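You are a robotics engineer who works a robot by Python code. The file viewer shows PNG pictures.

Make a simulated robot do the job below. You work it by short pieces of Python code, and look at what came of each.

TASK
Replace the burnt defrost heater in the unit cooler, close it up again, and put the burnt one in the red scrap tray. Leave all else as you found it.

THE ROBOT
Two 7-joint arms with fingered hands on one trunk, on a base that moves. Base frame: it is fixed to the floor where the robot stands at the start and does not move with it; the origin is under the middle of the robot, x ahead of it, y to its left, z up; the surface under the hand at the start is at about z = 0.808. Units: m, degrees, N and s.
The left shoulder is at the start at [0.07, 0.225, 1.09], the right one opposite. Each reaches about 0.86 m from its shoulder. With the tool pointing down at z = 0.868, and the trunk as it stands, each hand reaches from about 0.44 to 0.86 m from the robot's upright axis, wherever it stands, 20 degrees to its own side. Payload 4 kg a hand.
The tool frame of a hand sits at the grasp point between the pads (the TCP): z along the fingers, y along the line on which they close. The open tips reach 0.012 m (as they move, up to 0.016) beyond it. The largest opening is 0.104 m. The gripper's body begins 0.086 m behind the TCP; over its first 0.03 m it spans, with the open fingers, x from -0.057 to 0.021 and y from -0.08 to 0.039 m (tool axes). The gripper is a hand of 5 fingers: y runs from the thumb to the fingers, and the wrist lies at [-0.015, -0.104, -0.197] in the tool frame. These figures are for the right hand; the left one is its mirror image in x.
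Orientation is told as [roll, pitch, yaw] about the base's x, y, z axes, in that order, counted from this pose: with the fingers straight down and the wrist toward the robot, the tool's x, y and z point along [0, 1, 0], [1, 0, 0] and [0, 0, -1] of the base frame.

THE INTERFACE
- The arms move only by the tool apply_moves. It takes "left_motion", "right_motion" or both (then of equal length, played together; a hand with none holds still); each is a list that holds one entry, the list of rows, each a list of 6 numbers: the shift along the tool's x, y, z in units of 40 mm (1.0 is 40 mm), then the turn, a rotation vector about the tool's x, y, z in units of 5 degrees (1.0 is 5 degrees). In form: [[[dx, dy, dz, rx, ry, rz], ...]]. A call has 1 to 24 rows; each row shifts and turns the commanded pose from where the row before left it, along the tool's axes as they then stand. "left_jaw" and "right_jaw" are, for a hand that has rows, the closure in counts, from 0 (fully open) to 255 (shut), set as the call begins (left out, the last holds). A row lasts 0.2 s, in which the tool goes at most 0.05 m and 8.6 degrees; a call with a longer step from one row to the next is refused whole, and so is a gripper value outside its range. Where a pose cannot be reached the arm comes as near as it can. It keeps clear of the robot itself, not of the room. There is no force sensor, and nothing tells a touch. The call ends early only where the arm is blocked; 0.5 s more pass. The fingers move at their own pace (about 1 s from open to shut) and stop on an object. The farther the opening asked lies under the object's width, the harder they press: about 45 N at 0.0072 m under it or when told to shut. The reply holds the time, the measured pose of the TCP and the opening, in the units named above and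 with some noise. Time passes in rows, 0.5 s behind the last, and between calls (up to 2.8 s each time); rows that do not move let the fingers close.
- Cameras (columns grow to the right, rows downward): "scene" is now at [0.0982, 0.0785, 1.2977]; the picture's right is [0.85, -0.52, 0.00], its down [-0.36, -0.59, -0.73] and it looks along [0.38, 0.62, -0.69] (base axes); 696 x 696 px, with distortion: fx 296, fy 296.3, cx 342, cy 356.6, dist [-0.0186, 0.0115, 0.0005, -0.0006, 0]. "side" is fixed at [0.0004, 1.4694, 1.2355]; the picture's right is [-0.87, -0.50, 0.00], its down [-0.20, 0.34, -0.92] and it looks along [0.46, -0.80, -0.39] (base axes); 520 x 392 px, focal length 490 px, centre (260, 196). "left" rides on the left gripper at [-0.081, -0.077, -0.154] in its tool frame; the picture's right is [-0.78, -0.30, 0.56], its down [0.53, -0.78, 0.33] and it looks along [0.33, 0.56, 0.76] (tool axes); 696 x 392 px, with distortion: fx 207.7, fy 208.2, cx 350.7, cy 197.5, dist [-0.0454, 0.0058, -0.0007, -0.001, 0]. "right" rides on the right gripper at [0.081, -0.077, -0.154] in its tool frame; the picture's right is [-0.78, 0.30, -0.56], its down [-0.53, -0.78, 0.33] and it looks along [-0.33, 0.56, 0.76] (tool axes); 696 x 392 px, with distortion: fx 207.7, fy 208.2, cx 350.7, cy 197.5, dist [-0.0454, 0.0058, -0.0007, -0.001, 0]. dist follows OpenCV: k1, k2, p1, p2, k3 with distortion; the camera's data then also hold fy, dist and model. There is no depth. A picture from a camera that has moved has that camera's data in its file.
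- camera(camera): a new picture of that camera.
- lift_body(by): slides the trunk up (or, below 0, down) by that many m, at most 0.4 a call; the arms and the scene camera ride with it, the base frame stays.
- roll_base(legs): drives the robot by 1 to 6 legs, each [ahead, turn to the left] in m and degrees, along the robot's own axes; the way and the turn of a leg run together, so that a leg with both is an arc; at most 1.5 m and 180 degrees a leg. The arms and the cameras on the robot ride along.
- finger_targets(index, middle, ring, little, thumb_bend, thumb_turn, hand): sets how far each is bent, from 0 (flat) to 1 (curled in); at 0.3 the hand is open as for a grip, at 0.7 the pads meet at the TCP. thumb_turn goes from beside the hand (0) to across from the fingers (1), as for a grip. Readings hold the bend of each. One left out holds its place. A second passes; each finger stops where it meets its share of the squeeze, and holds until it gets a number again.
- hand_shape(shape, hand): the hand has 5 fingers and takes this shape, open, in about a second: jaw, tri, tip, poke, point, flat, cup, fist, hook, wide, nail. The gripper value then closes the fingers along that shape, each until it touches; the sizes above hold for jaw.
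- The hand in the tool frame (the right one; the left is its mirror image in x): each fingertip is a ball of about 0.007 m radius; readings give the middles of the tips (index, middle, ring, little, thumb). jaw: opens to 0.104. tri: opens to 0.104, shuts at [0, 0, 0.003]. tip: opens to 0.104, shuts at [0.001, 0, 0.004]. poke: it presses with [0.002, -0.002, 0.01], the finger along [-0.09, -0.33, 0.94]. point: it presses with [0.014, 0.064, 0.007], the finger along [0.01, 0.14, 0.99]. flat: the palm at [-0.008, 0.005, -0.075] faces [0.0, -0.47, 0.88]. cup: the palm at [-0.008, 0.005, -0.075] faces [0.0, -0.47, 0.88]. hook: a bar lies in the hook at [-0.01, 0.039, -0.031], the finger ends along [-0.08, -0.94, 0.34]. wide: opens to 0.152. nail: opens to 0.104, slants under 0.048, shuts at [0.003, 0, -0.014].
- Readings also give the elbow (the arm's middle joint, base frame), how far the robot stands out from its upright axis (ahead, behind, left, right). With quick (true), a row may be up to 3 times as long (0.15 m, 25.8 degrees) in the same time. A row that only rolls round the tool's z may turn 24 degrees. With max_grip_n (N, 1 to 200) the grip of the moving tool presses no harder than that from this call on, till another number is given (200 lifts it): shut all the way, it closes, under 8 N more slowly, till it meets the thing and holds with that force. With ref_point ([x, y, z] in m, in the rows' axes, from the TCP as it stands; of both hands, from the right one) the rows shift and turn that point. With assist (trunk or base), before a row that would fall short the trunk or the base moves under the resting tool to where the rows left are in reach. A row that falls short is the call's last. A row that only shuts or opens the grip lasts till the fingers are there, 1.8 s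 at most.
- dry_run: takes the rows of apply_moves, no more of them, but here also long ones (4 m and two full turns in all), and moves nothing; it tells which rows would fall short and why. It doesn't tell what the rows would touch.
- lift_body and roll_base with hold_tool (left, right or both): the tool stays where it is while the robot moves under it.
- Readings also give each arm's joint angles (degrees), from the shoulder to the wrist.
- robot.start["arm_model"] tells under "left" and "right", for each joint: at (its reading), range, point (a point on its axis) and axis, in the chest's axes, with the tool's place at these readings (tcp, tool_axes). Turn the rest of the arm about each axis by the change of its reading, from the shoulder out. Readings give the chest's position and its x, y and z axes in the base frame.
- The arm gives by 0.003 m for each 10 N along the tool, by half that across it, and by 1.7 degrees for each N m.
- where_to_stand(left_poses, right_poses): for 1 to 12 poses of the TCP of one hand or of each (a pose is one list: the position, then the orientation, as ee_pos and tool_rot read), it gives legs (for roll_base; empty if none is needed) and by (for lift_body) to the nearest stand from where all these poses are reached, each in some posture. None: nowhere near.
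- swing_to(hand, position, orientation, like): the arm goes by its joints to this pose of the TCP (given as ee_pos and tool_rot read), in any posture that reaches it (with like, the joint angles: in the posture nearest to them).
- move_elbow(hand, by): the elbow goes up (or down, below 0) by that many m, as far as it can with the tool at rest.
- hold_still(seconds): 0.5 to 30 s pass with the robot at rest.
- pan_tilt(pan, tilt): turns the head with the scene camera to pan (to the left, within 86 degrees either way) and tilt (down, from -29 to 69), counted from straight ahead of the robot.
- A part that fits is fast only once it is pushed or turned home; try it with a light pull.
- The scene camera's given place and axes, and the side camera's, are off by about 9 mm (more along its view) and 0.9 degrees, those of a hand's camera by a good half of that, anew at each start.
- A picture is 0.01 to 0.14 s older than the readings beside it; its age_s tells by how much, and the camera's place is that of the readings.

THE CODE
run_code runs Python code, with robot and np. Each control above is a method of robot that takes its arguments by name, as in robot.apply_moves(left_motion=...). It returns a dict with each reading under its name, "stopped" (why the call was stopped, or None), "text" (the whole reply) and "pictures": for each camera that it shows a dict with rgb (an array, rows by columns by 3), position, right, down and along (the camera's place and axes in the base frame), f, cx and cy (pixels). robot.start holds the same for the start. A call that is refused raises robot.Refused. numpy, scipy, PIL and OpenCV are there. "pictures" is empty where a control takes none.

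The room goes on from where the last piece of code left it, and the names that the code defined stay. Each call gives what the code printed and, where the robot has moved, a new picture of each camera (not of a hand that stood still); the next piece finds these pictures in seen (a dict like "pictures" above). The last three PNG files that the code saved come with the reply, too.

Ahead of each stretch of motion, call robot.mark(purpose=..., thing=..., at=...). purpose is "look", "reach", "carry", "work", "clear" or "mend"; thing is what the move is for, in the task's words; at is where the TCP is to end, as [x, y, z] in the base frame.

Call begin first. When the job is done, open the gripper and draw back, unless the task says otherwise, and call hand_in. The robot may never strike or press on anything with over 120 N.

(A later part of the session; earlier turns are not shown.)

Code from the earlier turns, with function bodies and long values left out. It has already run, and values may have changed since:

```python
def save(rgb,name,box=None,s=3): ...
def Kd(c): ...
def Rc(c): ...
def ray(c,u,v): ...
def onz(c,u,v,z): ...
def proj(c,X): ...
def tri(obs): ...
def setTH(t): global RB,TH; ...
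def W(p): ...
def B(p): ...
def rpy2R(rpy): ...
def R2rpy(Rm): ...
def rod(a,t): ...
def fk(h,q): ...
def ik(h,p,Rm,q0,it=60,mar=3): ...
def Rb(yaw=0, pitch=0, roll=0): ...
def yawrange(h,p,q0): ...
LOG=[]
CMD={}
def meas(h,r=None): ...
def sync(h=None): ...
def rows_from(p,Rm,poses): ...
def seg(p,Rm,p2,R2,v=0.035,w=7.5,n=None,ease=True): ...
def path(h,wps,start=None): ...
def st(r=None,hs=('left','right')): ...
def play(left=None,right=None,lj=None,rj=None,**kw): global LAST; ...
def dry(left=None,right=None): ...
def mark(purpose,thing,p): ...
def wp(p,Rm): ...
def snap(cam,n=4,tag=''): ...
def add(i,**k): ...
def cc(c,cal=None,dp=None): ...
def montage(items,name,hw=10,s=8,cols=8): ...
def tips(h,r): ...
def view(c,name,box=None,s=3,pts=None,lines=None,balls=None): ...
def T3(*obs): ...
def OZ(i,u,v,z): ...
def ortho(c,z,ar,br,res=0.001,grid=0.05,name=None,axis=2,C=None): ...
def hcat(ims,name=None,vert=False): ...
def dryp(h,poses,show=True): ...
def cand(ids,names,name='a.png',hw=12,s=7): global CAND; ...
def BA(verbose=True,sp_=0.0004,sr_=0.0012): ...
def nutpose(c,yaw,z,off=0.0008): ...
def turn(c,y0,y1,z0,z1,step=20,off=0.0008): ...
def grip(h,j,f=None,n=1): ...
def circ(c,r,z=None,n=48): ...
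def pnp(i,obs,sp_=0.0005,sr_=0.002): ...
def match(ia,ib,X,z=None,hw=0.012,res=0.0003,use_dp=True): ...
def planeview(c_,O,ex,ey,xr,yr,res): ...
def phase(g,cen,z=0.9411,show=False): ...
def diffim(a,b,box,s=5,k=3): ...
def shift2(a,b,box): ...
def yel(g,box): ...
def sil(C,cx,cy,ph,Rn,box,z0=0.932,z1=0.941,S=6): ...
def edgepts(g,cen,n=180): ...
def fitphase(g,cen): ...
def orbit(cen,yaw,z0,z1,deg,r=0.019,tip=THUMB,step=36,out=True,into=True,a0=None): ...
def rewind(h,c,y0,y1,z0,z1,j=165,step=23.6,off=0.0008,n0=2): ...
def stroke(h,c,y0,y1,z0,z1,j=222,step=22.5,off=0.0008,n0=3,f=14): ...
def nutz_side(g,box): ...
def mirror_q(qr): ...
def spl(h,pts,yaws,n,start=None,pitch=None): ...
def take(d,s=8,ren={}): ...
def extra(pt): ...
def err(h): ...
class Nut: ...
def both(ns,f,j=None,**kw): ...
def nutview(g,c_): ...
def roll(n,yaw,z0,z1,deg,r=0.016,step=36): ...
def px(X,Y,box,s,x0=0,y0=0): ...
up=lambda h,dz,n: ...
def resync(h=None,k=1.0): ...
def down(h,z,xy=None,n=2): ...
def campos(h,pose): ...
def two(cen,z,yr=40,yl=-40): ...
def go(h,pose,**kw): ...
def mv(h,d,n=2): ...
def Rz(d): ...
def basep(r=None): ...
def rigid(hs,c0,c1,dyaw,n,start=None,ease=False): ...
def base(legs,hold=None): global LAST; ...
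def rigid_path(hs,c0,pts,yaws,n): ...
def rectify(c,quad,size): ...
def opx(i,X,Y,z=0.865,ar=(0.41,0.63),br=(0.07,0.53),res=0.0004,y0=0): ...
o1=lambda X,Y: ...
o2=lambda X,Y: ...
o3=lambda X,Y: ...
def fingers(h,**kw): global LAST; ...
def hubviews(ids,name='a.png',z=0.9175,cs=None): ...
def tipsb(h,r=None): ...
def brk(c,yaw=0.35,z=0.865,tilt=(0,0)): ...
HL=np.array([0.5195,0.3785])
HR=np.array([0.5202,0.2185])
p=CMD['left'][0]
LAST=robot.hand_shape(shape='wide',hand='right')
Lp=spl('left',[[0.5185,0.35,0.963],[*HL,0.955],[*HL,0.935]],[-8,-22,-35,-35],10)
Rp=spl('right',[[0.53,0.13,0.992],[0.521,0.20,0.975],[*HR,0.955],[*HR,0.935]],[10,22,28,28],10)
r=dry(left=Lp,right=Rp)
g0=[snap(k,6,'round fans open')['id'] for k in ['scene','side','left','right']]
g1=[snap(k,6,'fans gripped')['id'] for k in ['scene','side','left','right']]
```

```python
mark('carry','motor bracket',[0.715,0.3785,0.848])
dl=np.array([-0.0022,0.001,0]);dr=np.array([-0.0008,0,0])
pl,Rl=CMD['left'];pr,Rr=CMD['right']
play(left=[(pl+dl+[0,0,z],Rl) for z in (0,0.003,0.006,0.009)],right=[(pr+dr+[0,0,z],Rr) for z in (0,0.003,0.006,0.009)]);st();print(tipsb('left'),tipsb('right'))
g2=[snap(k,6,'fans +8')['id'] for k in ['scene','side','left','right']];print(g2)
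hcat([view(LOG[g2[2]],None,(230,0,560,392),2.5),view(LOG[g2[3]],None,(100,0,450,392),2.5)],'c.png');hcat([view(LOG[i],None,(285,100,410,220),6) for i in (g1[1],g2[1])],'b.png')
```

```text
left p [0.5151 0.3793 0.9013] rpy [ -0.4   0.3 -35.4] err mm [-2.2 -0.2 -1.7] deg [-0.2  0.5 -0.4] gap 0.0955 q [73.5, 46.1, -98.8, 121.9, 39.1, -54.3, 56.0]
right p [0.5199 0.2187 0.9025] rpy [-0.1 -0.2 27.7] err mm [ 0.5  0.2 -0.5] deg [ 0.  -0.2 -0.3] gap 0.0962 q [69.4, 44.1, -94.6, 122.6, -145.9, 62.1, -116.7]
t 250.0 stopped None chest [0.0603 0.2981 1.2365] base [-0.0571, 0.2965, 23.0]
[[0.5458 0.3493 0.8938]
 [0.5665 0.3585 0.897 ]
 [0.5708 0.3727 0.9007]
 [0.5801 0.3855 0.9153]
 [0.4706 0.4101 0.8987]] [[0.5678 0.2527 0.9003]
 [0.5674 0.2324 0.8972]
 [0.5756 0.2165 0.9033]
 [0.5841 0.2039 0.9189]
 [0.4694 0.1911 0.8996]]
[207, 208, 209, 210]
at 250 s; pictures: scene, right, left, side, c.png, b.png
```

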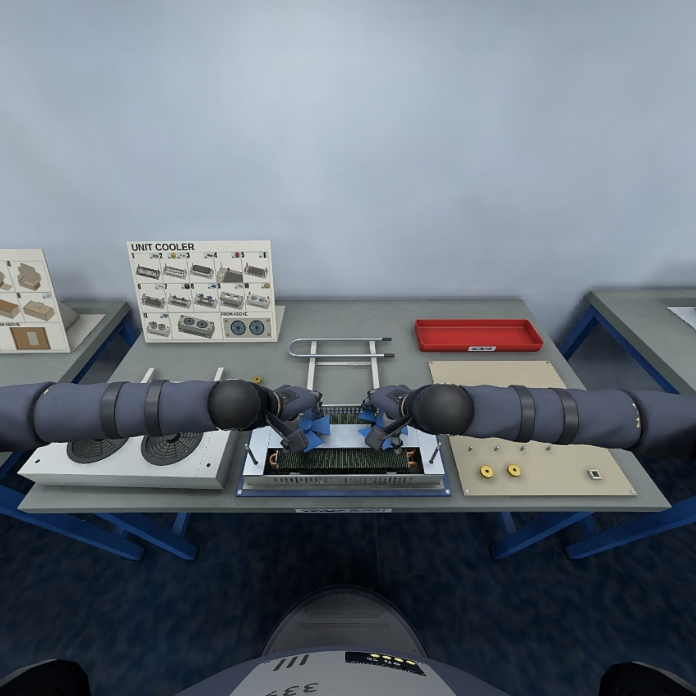

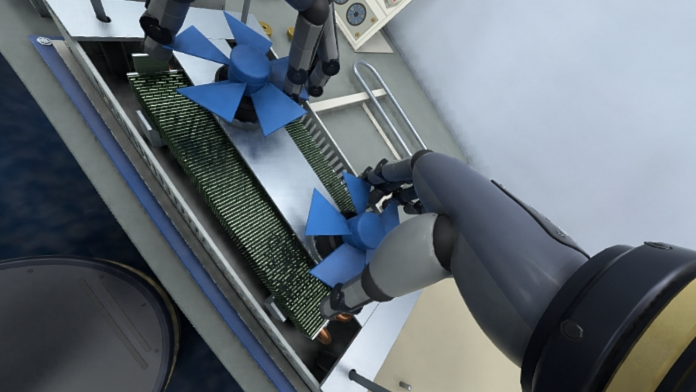

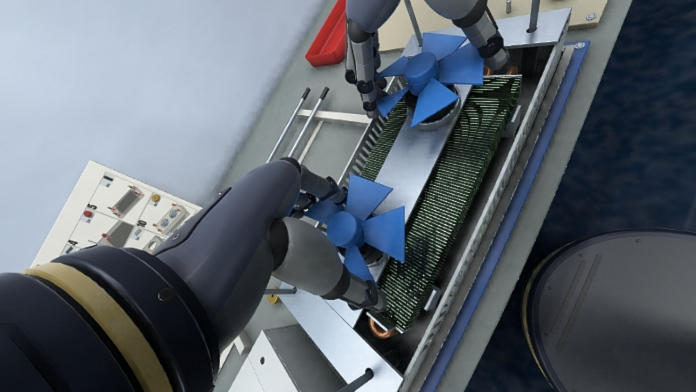

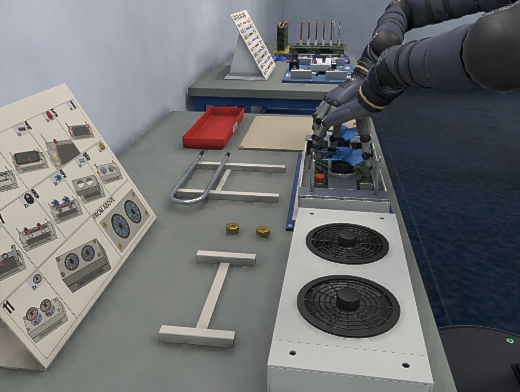

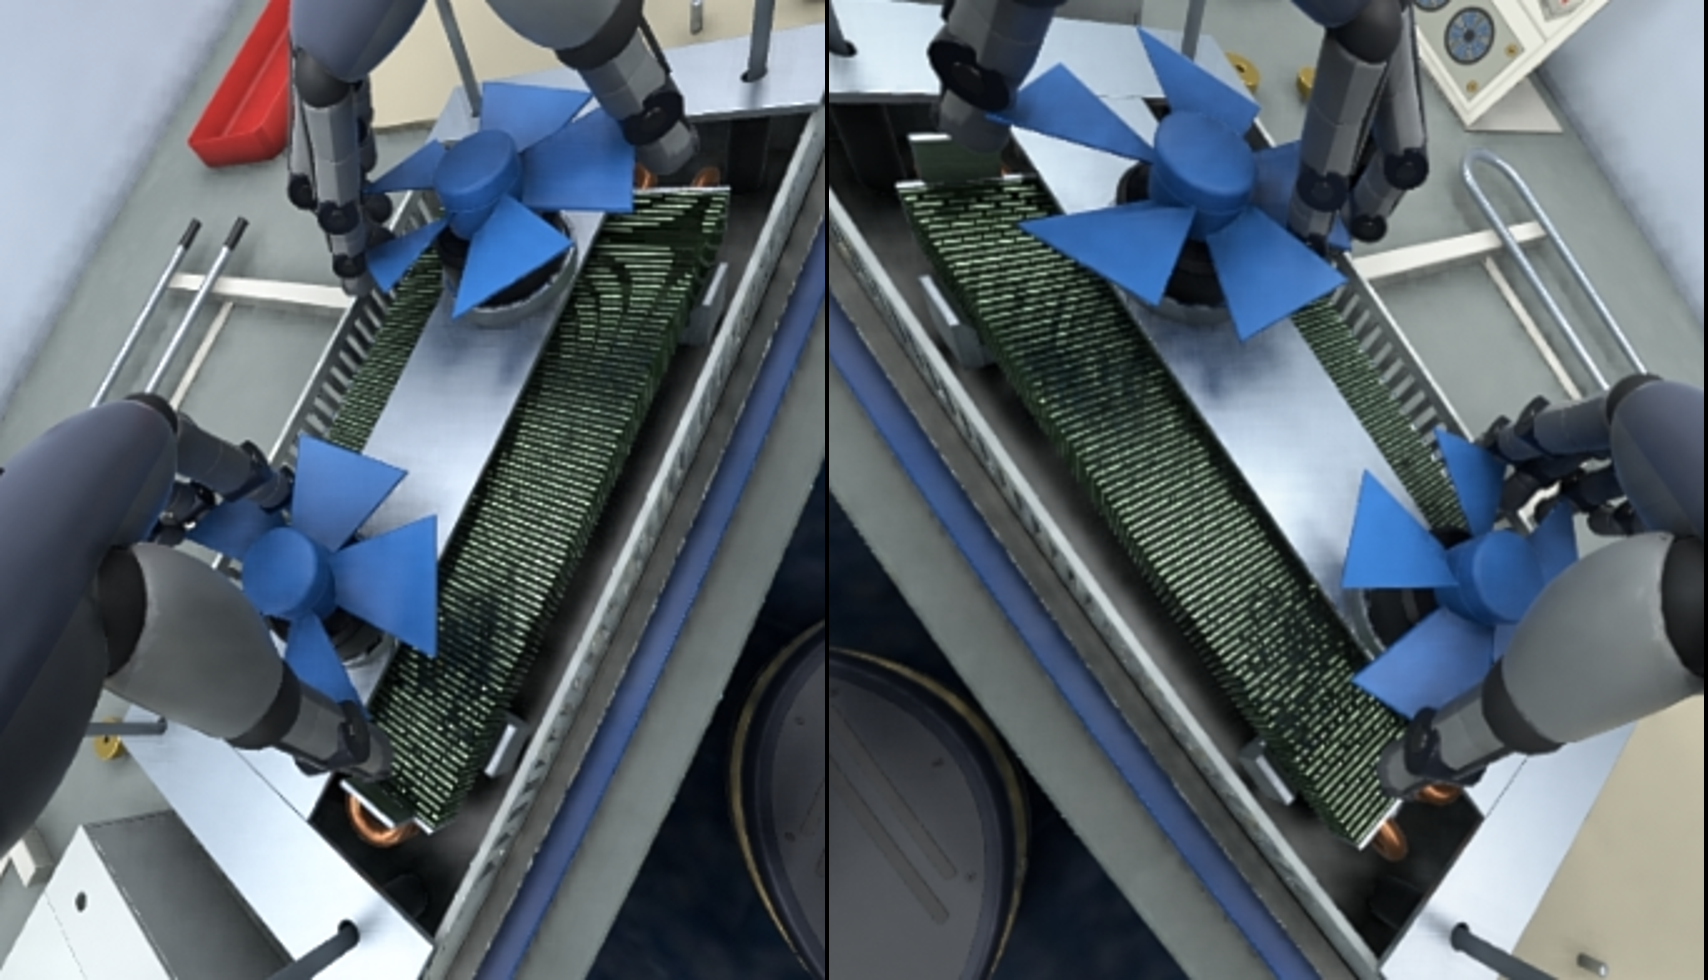

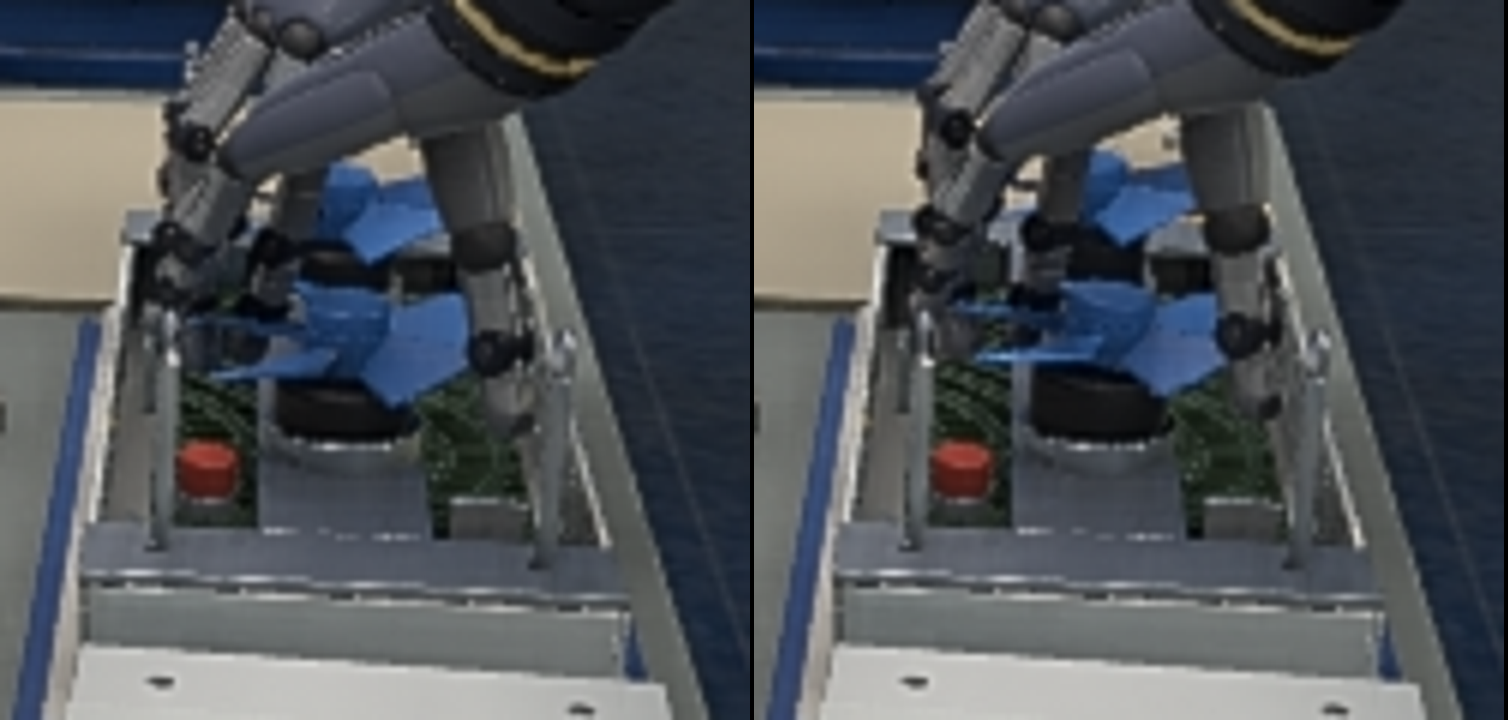

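```python
mark('mend','fans and motors',[*HL,0.894])
play(left=[(pl+dl*k+[0,0,z],Rl) for z,k in ((0.005,0.8),(0.001,0.5),(-0.0015,0.4))],right=[(pr+dr+[0,0,z],Rr) for z in (0.005,0.001,-0.0012)])
play(left=[CMD['left']]*2,right=[CMD['right']]*2,lj=45,rj=45);st()
g3=[snap(k,6,'fans back')['id'] for k in ['scene','side','left','right']];print(g3)
hcat([hcat([view(LOG[g[2]],None,(230,0,560,392),2),view(LOG[g[3]],None,(100,0,450,392),2)]) for g in (g0,g3)],'c.png',vert=True);hcat([view(LOG[i],None,(285,100,410,220),6) for i in (g0[1],g3[1])],'b.png')
```

```text
left p [0.518  0.379  0.8932] rpy [ -0.4   0.1 -35.4] err mm [-0.6  0.1  0.7] deg [-0.3  0.3 -0.4] gap 0.1254 q [72.3, 45.7, -98.9, 120.7, 37.5, -53.4, 56.1]
right p [0.5189 0.219  0.8931] rpy [-0.1 -0.2 27.7] err mm [-0.5  0.5  0.3] deg [ 0.  -0.2 -0.3] gap 0.1269 q [68.3, 43.8, -95.1, 121.7, -147.4, 61.4, -116.4]
t 252.9 stopped None chest [0.0596 0.2983 1.2382] base [-0.0571, 0.2965, 23.0]
[211, 212, 213, 214]
at 253 s; pictures: scene, right, left, side, c.png, b.png
```

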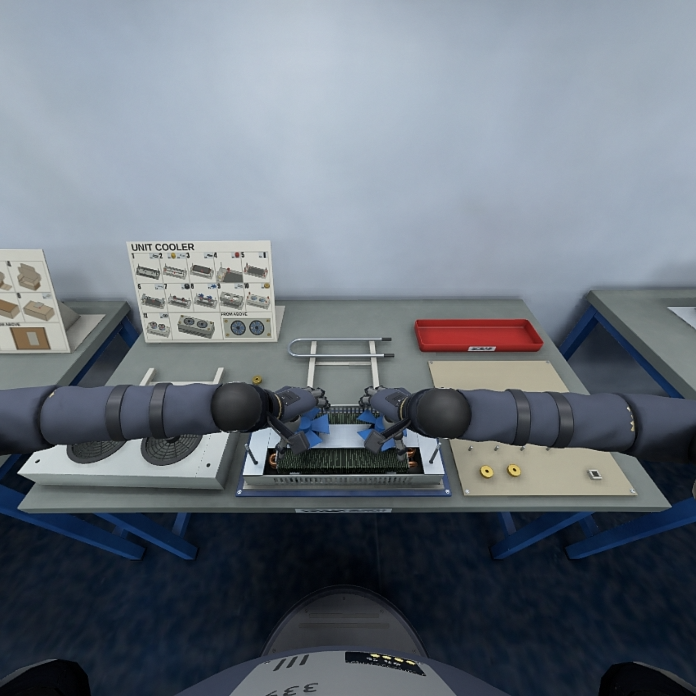

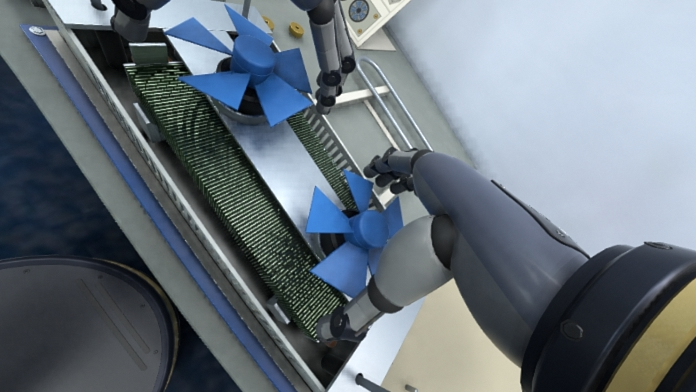

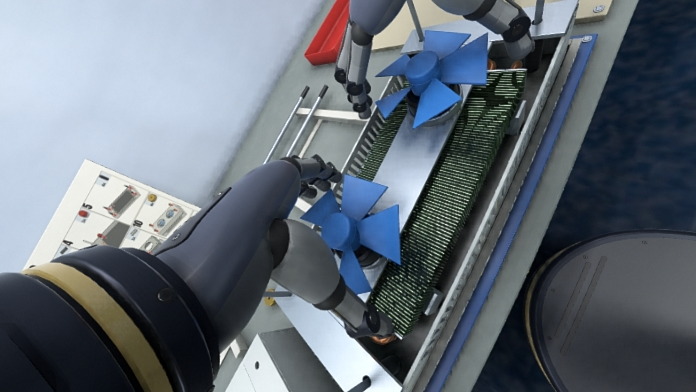

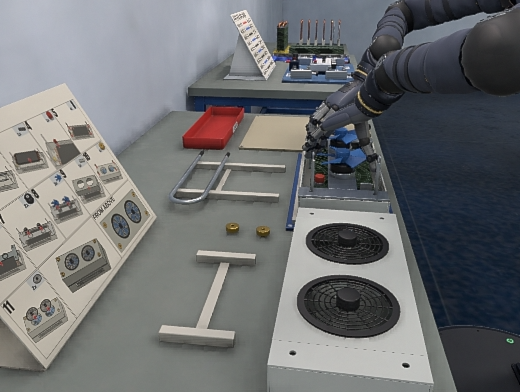

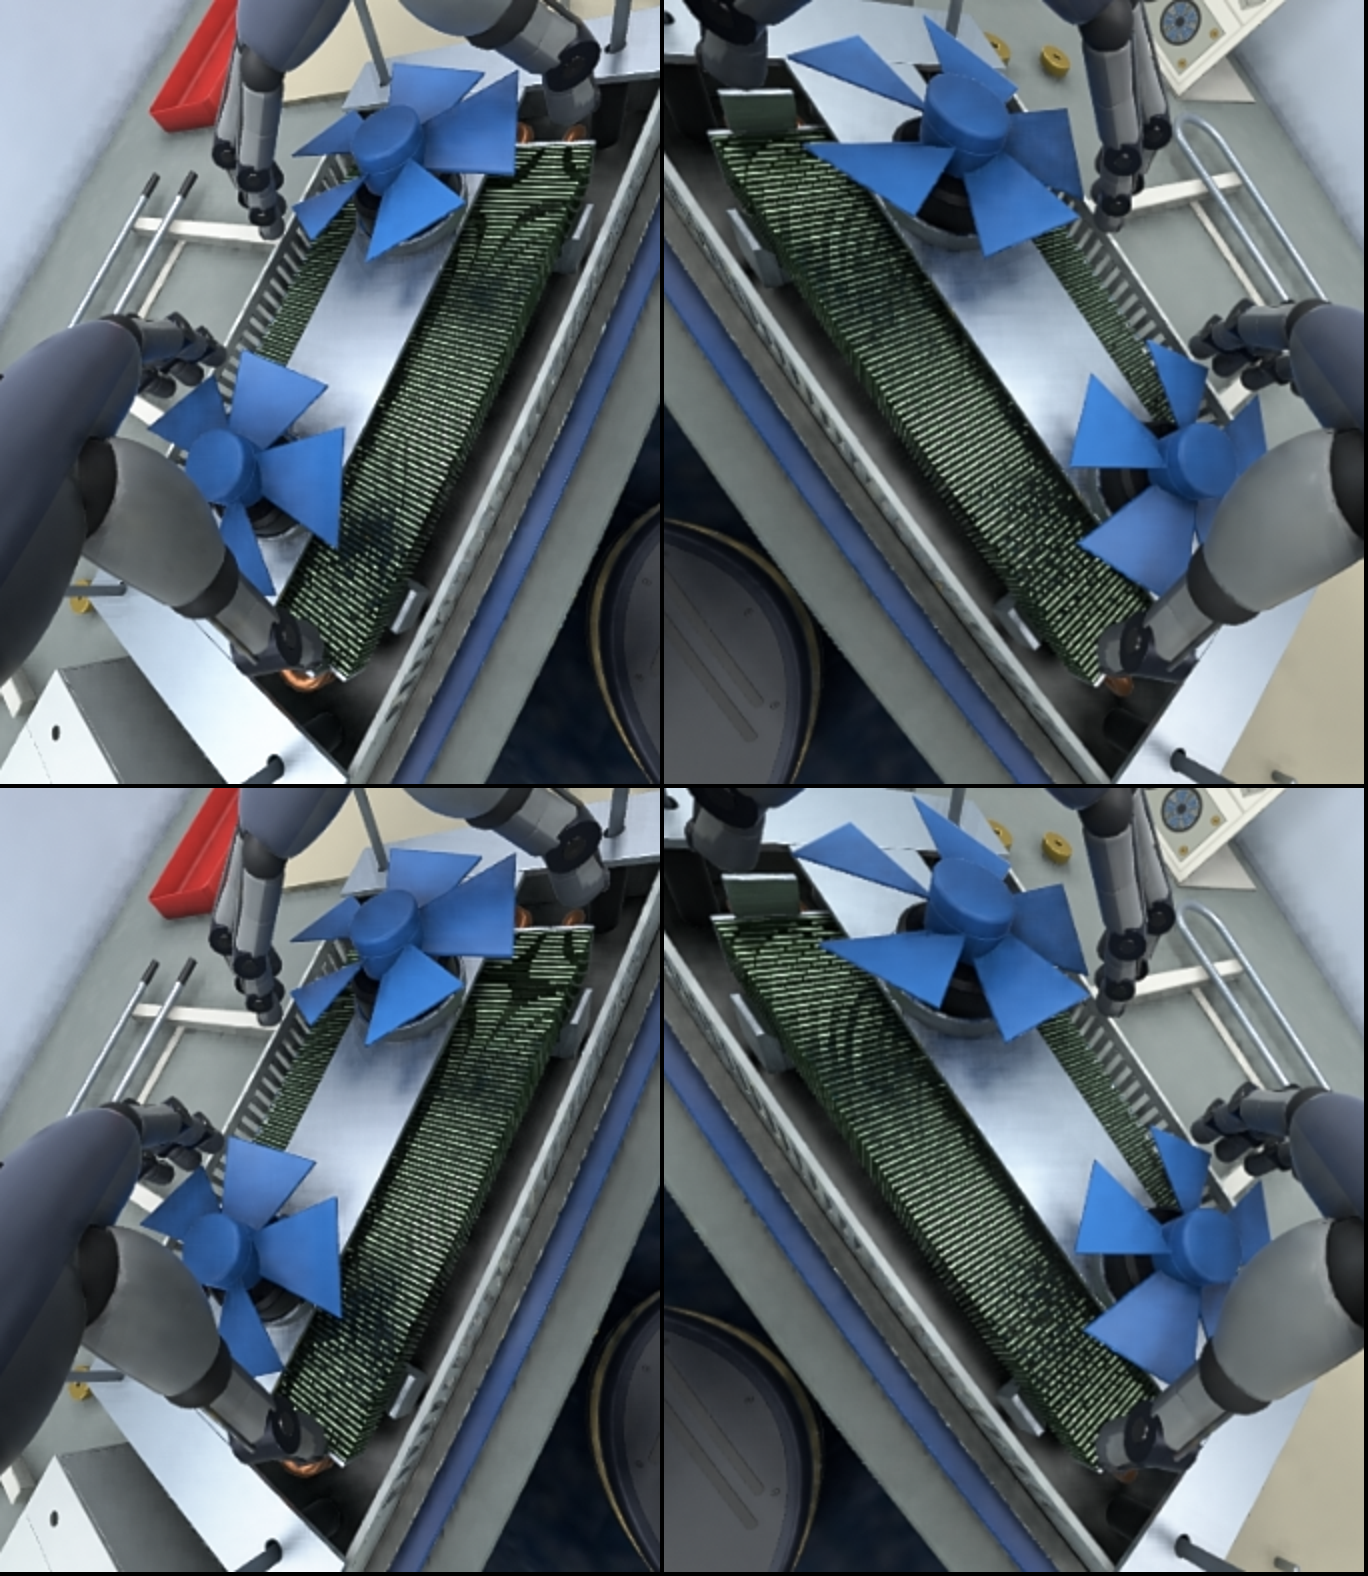

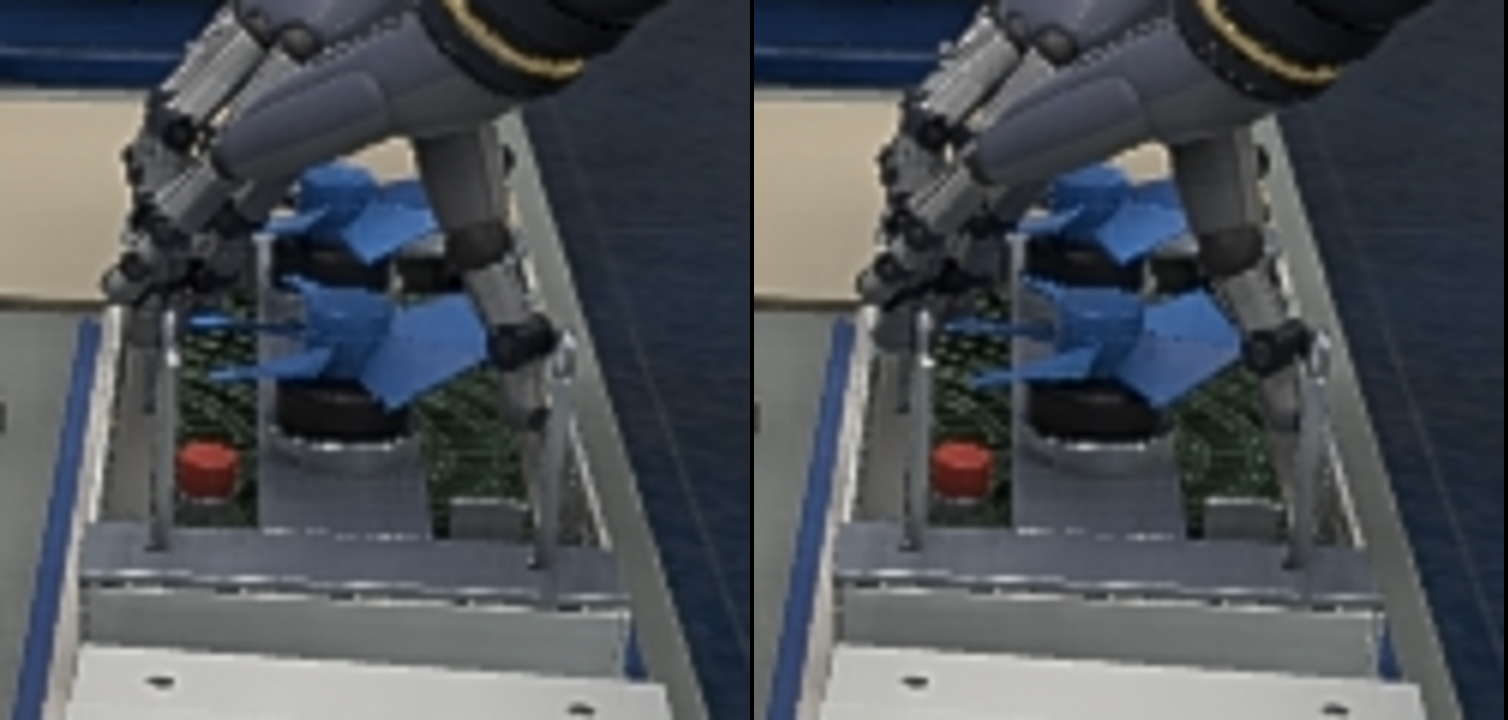

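```python
hcat([hcat([view(LOG[g[2]],None,(385,40,485,140),6) for g in (g1,g2,g3)]),hcat([view(LOG[g[3]],None,(200,35,300,135),6) for g in (g1,g2,g3)])],'a.png',vert=True)
ims=[]
for i,br in ((198,(0.42,0.50)),(197,(0.42,0.50)),(153,(0.42,0.50)),(177,(0.42,0.5))): ims.append(ortho(LOG[i],0.85,(0.43,0.61),br,0.0002,0.01))
hcat(ims,'b.png')
ims=[]
for i,br in ((154,(0.11,0.19)),(162,(0.11,0.19)),(161,(0.11,0.19)),(157,(0.11,0.19))): ims.append(ortho(LOG[i],0.85,(0.43,0.61),br,0.0002,0.01))
hcat(ims,'c.png')
```

```text
at 253 s; pictures: a.png, b.png, c.png
```

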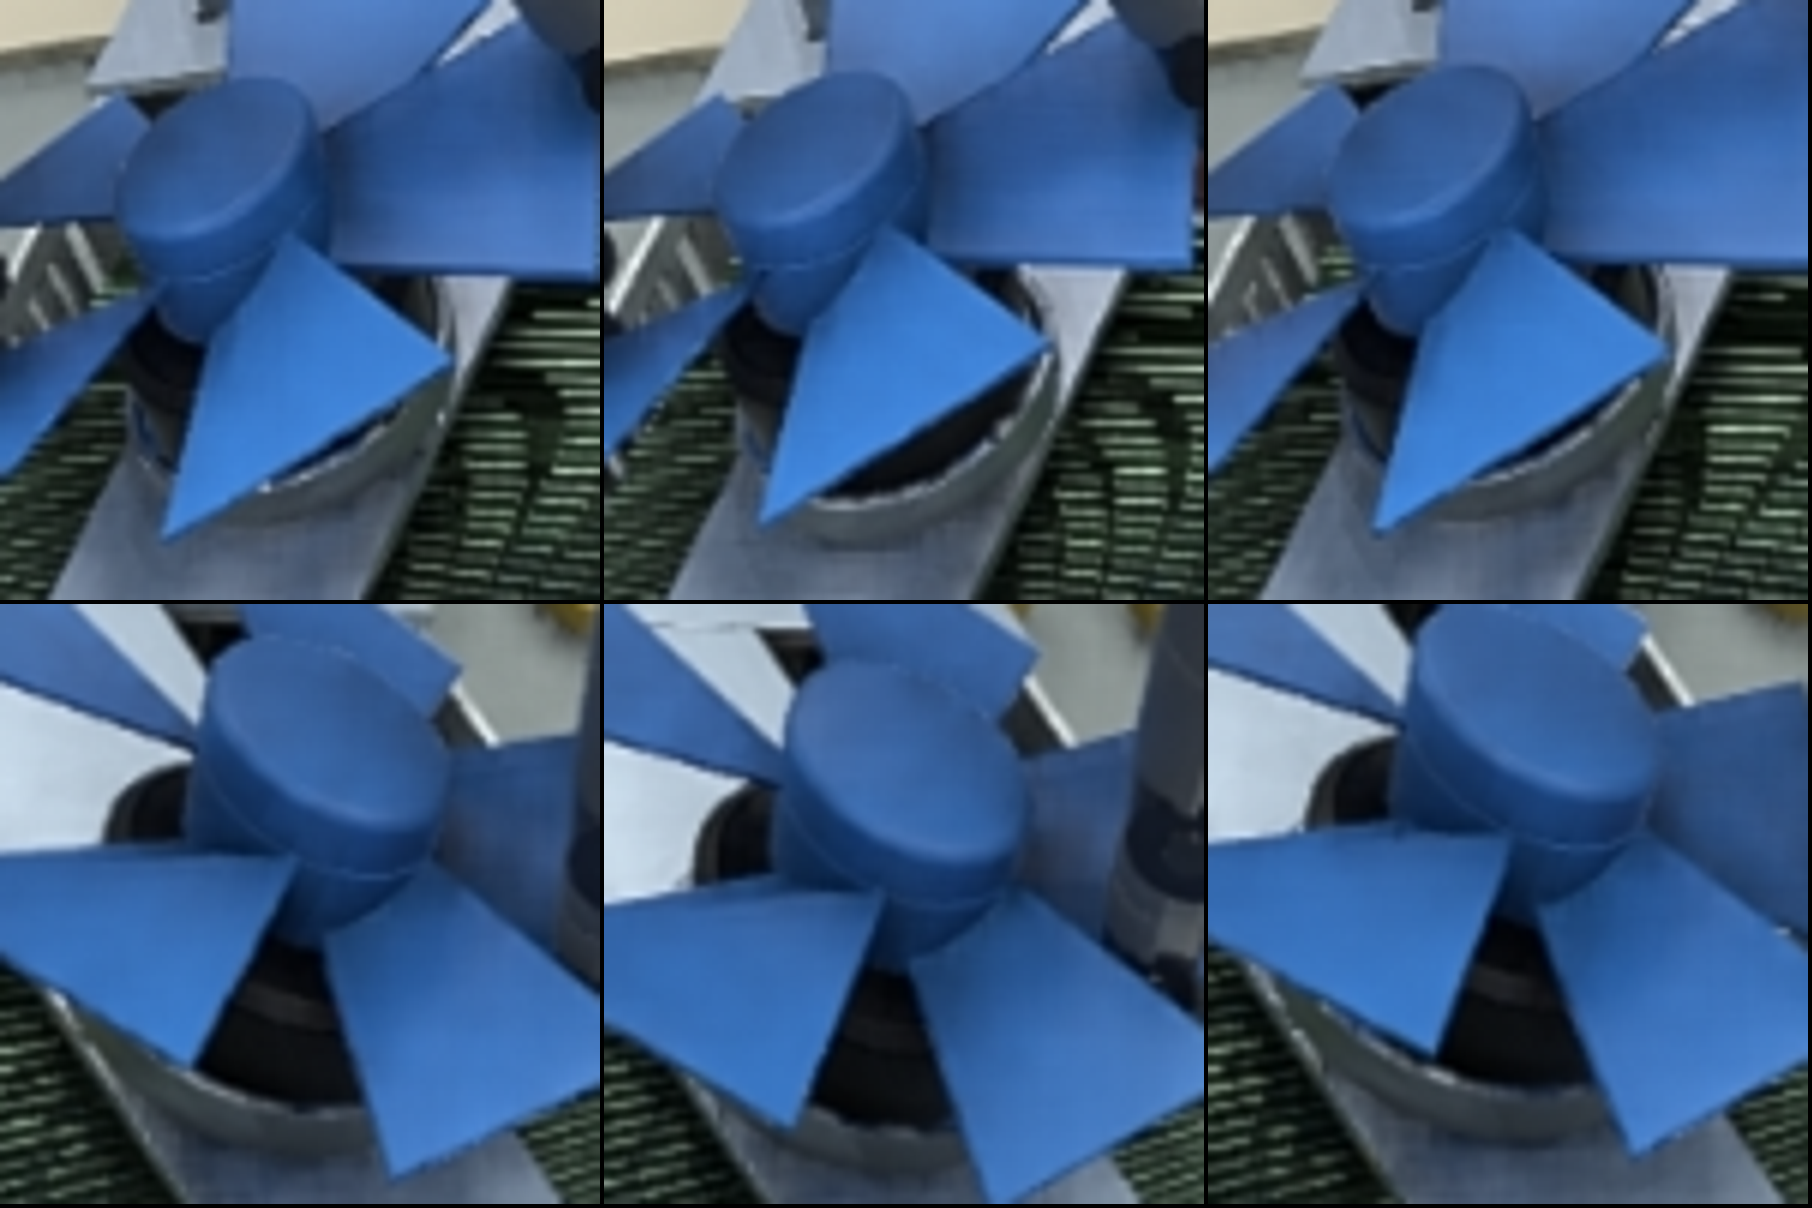

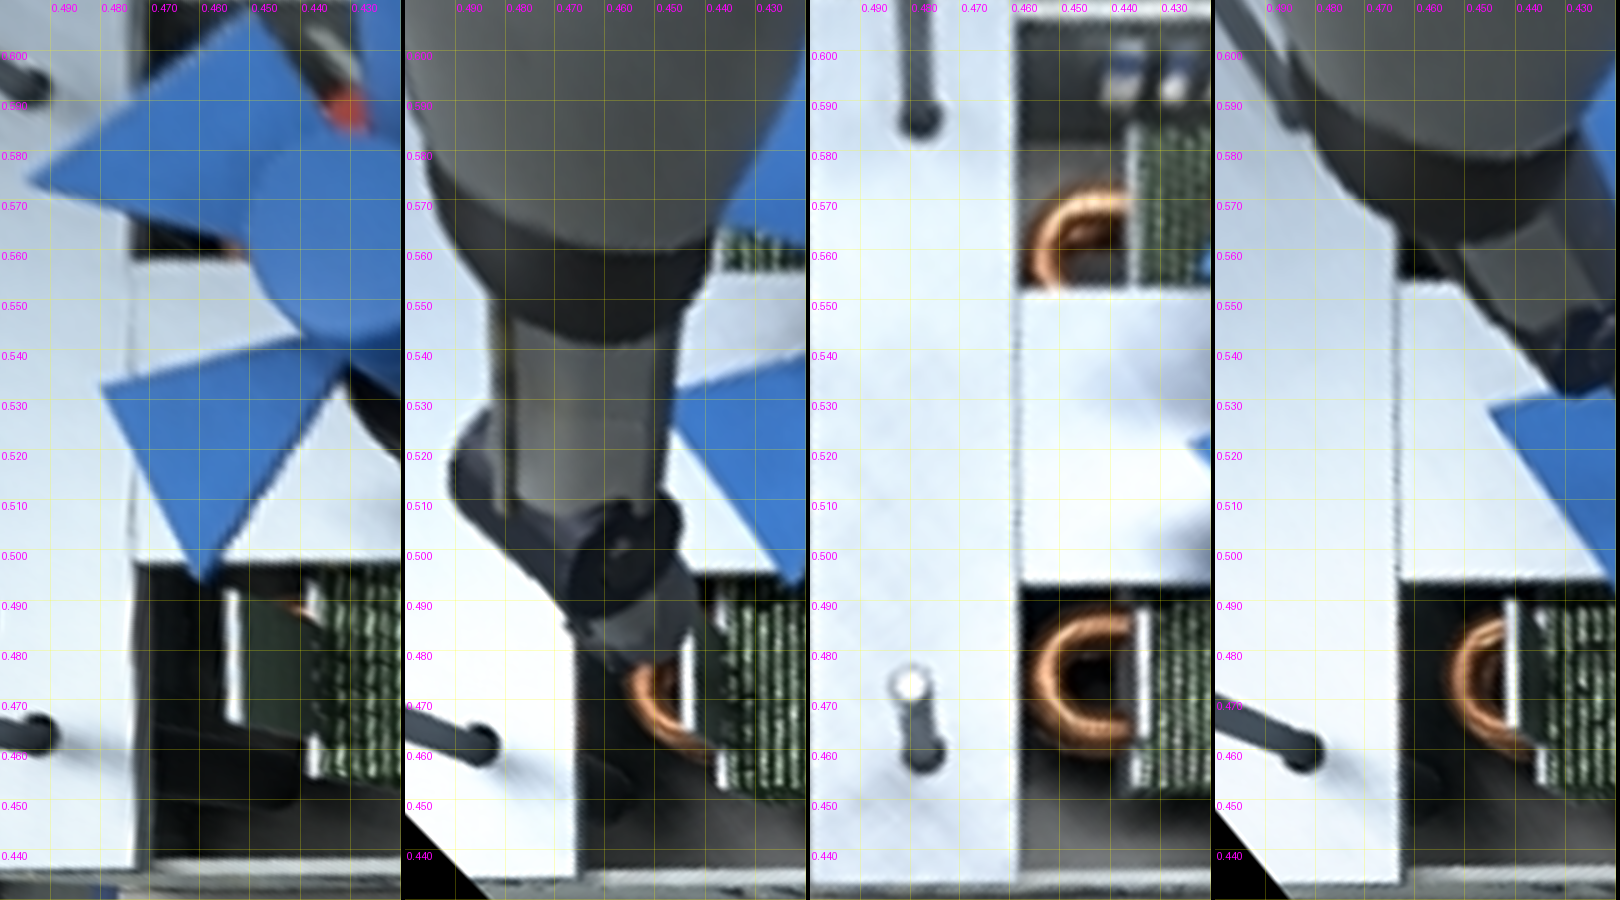

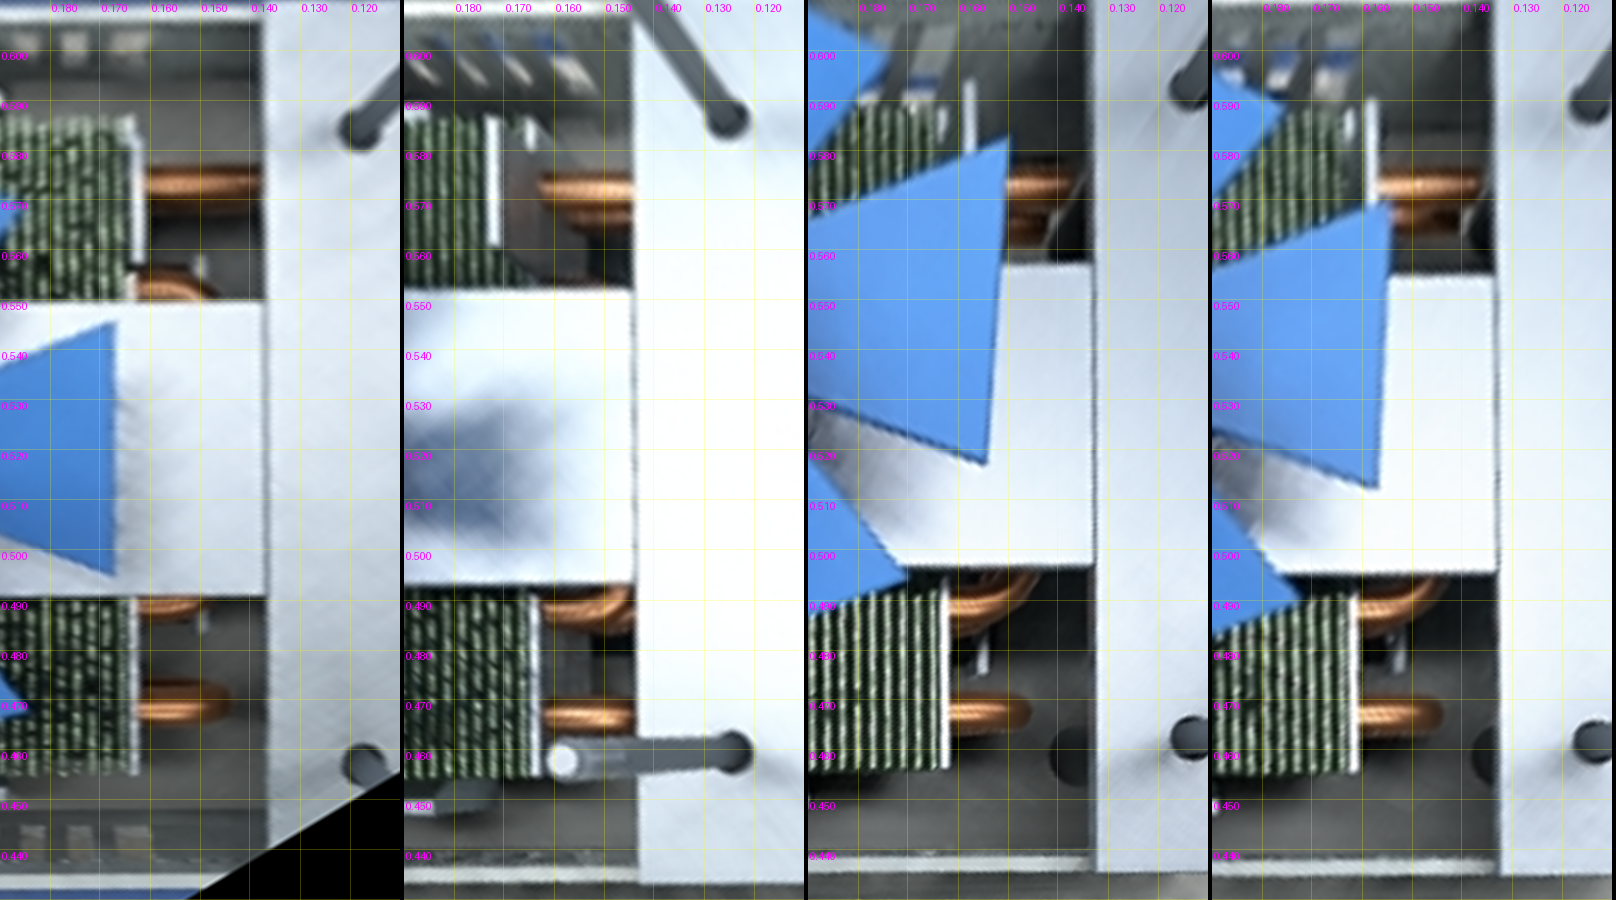

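```python
oo=lambda i,X,Y,br=(0.11,0.19):opx(i,X,Y,0.85,(0.43,0.61),br,0.0002)
A_=T3(oo(154,137,774),oo(162,132,778),oo(161,138,768),oo(157,143,772))
S_=T3(oo(154,265,595),oo(162,231,583),oo(161,285,563),oo(157,285,572))
print('ear R rear',T3(oo(154,137,135),oo(162,90,117),oo(161,162,80),oo(157,160,98)))
print('plate R rear',T3(oo(154,131,118),oo(162,127,118),oo(161,133,106),oo(157,138,108)))
bl=(0.42,0.50)
print('plate L front',T3(oo(198,313,777,bl),oo(197,722-405,788,bl),oo(153,1137-810,788,bl),oo(177,1540-1215,795,bl)))
print('ear L front',T3(oo(198,233,720,bl),oo(197,686-405,733,bl),oo(153,1143-810,737,bl),oo(177,1511-1215,728,bl)))
print('ear L back',T3(oo(198,233,590,bl),oo(153,1143-810,608,bl),oo(177,1511-1215,597,bl)))
print('spine L front',T3(oo(198,135,562,bl),oo(153,1018-810,583,bl),oo(177,1400-1215,580,bl)))
print('U apex',T3(oo(153,1046-810,680,bl),oo(177,1460-1215,680,bl)))
print('tube R',T3(oo(154,150,703),oo(162,145,716),oo(161,150,712),oo(157,155,715)))
```

```text
[0.4555 0.1626 0.8525] [[-0.2, 0.4], [1.1, -1.0], [1.5, 0.6], [-0.7, 0.3]]
[0.4927 0.1387 0.8654] [[0.3, 0.4], [0.4, -0.8], [1.6, 0.5], [-0.9, 0.5]]
[0.5787 0.1632 0.8706] [[0.3, 0.4], [0.1, -0.6], [0.4, 0.1], [-0.3, 0.5]]
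ear R rear [0.5787 0.1632 0.8706]
[0.5859 0.1637 0.8535] [[0.3, 0.0], [0.1, -0.7], [0.8, -0.0], [-0.1, 0.6]]
plate R rear [0.5859 0.1637 0.8535]
[0.4522 0.435  0.8529] [[-2.5, 0.5], [0.1, -0.8], [-0.1, -0.0], [-1.8, -0.3]]
plate L front [0.4522 0.435  0.8529]
[0.4602 0.4357 0.8702] [[-2.2, 0.5], [-0.7, -1.8], [-0.2, -0.2], [-0.6, 0.9]]
ear L front [0.4602 0.4357 0.8702]
[0.4846 0.4354 0.8702] [[-0.9, 0.7], [-0.1, -0.5], [-0.7, 0.3]]
ear L back [0.4846 0.4354 0.8702]
[0.4907 0.4585 0.8642] [[-1.8, 1.0], [-0.1, -0.6], [-1.5, 0.0]]
spine L front [0.4907 0.4585 0.8642]
[0.4749 0.4525 0.8457] [[-0.1, -0.1], [0.1, 0.1]]
U apex [0.4749 0.4525 0.8457]
[0.4677 0.16   0.8506] [[-1.9, 1.8], [1.8, -0.4], [0.1, -0.3], [-1.4, -0.2]]
tube R [0.4677 0.16   0.8506]
at 253 s; pictures: none, as the robot has not moved
```

```python
EL=np.array([0.5205,0.4475]);ER=np.array([0.5225,0.1505])
mark('reach','motor bracket',[*EL,0.861])
pl,pr=CMD['left'][0],CMD['right'][0]
Lp=spl('left',[pl+[0,0,0.04],[0.52,0.395,0.968],[*EL,0.975]],[-35,-35,-22,-10,0.4],9)
Rp=spl('right',[pr+[0,0,0.04],[0.521,0.202,0.968],[*ER,0.975]],[28,28,18,8,0.4],9)
r=dry(left=Lp+seg(*Lp[-1],[*EL,0.86],Rb(0.4)),right=Rp+seg(*Rp[-1],[*ER,0.86],Rb(0.4)))
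if 'every row' in r['text']:
    play(left=Lp,right=Rp)
    LAST=robot.hand_shape(shape='tip',hand='left');LAST=robot.hand_shape(shape='tip',hand='right')
    st();print(LAST['left_fingertips'],LAST['right_fingertips'])
```

```text
every row is in reach
left fingertips at the last pose, as now bent (base frame): [[0.372, 0.635, 0.864], [0.366, 0.651, 0.862], [0.36, 0.667, 0.865], [0.351, 0.68, 0.887], [0.242, 0.587, 0.865]]
right fingertips at the last pose, as now bent (base frame): [[0.484, 0.373, 0.863], [0.49, 0.358, 0.862], [0.498, 0.342, 0.865], [0.501, 0.327, 0.885], [0.358, 0.313, 0.863]]
left p [0.5209 0.4477 0.9766] rpy [-0.1  0.2 -0. ] err mm [0.4 0.2 1.6] deg [-0.1  0.2 -0.4] gap 0.0969 q [78.0, 50.8, -91.8, 131.4, 40.4, -82.1, 84.9]
right p [0.5211 0.1498 0.9756] rpy [ 0.4 -0.1  0.1] err mm [-1.4 -0.7  0.6] deg [ 0.4 -0.1 -0.3] gap 0.0977 q [74.5, 50.5, -88.1, 131.4, -140.9, 83.3, -96.6]
t 257.0 stopped None chest [0.0607 0.2987 1.2426] base [-0.0571, 0.2965, 23.0]
[[0.0003, 0.0585, 0.0022], [0.0083, -0.0042, -0.047], [0.0248, -0.0064, -0.0546], [0.0357, -0.0073, -0.0616], [0.0004, -0.0593, 0.0015]] [[-0.0007, 0.0572, 0.0026], [-0.0089, -0.0019, -0.0445], [-0.025, -0.0067, -0.052], [-0.0369, -0.0094, -0.0535], [0.001, -0.0583, 0.002]]
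at 257 s; pictures: scene, right, left, side
```

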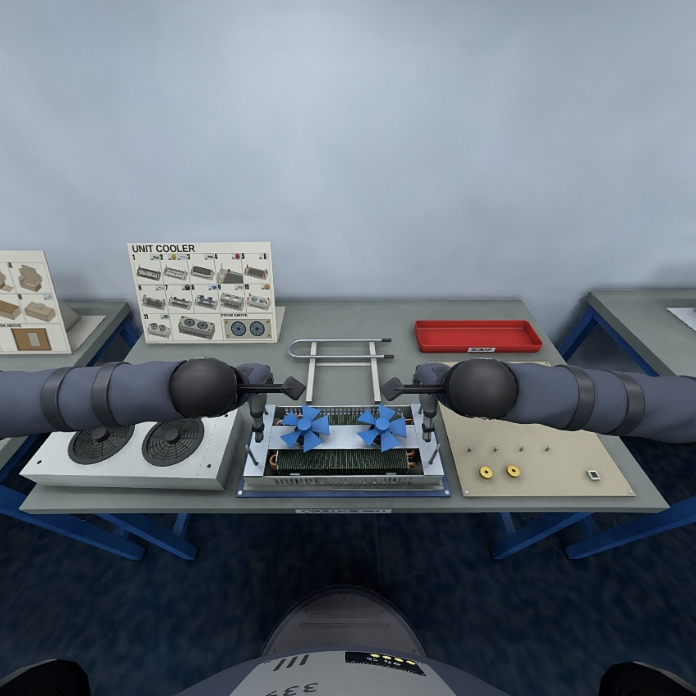

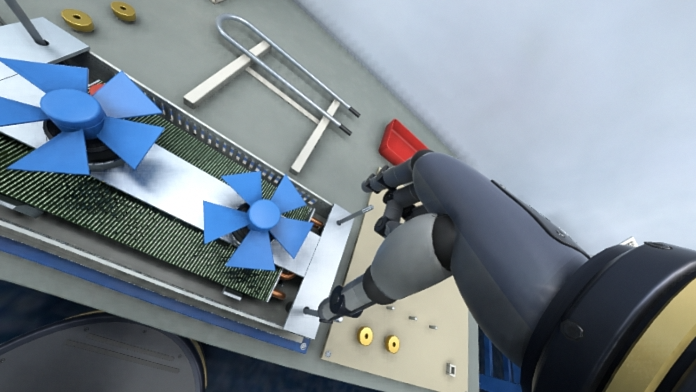

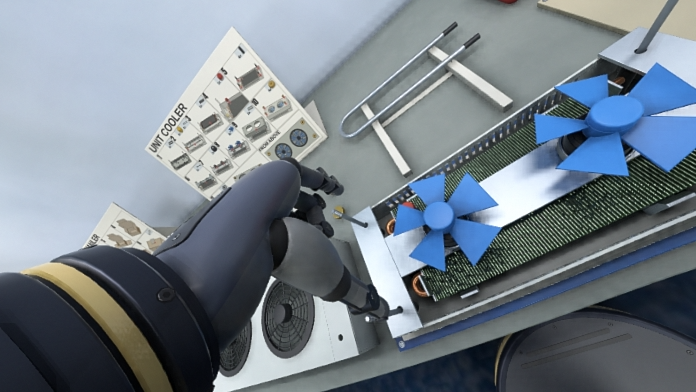

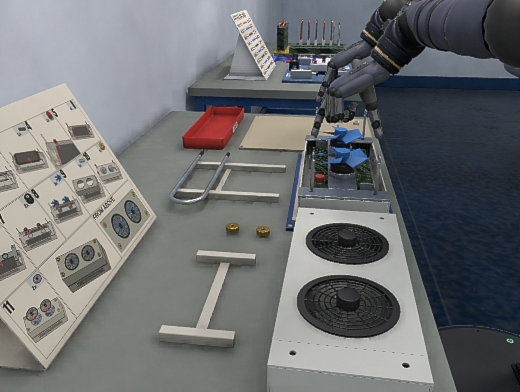

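```python
resync(k=0.7)
play(left=down('left',0.882,EL,4),right=down('right',0.882,ER,4),lj=70,rj=70);st();print(tipsb('left'),tipsb('right'))
g0=[snap(k,6,'over spine ends')['id'] for k in ['scene','side','left','right']];print(g0)
def drop(h,z):
    t=tipsb(h)[[0,4]];return [np.array([x,[x[0],x[1],z]]) for x in t]
BRK=(0.5197,0.2985)
hcat([view(LOG[g0[2]],None,(270,130,470,360),4,lines=brk(BRK)+drop('left',0.858),balls=tipsb('left')[[0,4]]),view(LOG[g0[3]],None,(226,130,426,360),4,lines=brk(BRK)+drop('right',0.858),balls=tipsb('right')[[0,4]])],'a.png')
view(LOG[g0[1]],'b.png',(285,90,410,220),6)
```

```text
left p [0.5198 0.4473 0.8806] rpy [-0.1  0.2 -0. ] err mm [-0.7 -0.2 -1.4] deg [-0.1  0.2 -0.4] gap 0.0758 q [68.0, 48.6, -98.5, 124.7, 25.7, -74.8, 89.1]
right p [0.5231 0.1495 0.8801] rpy [ 0.4 -0.1  0.2] err mm [ 0.6 -1.  -1.9] deg [ 0.4 -0.1 -0.2] gap 0.0705 q [64.5, 48.4, -94.2, 124.0, -155.0, 75.2, -93.5]
t 260.5 stopped None chest [0.061  0.2989 1.239 ] base [-0.0571, 0.2965, 23.0]
[[0.5649 0.4469 0.8761]
 [0.5157 0.4557 0.9276]
 [0.5136 0.4722 0.9352]
 [0.5127 0.4831 0.9422]
 [0.4733 0.4475 0.879 ]] [[0.5673 0.1496 0.8759]
 [0.5185 0.1396 0.9267]
 [0.5165 0.1254 0.9359]
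 [0.5151 0.1134 0.9416]
 [0.4792 0.1493 0.8771]]
[215, 216, 217, 218]
at 260 s; pictures: scene, right, left, side, a.png, b.png
```

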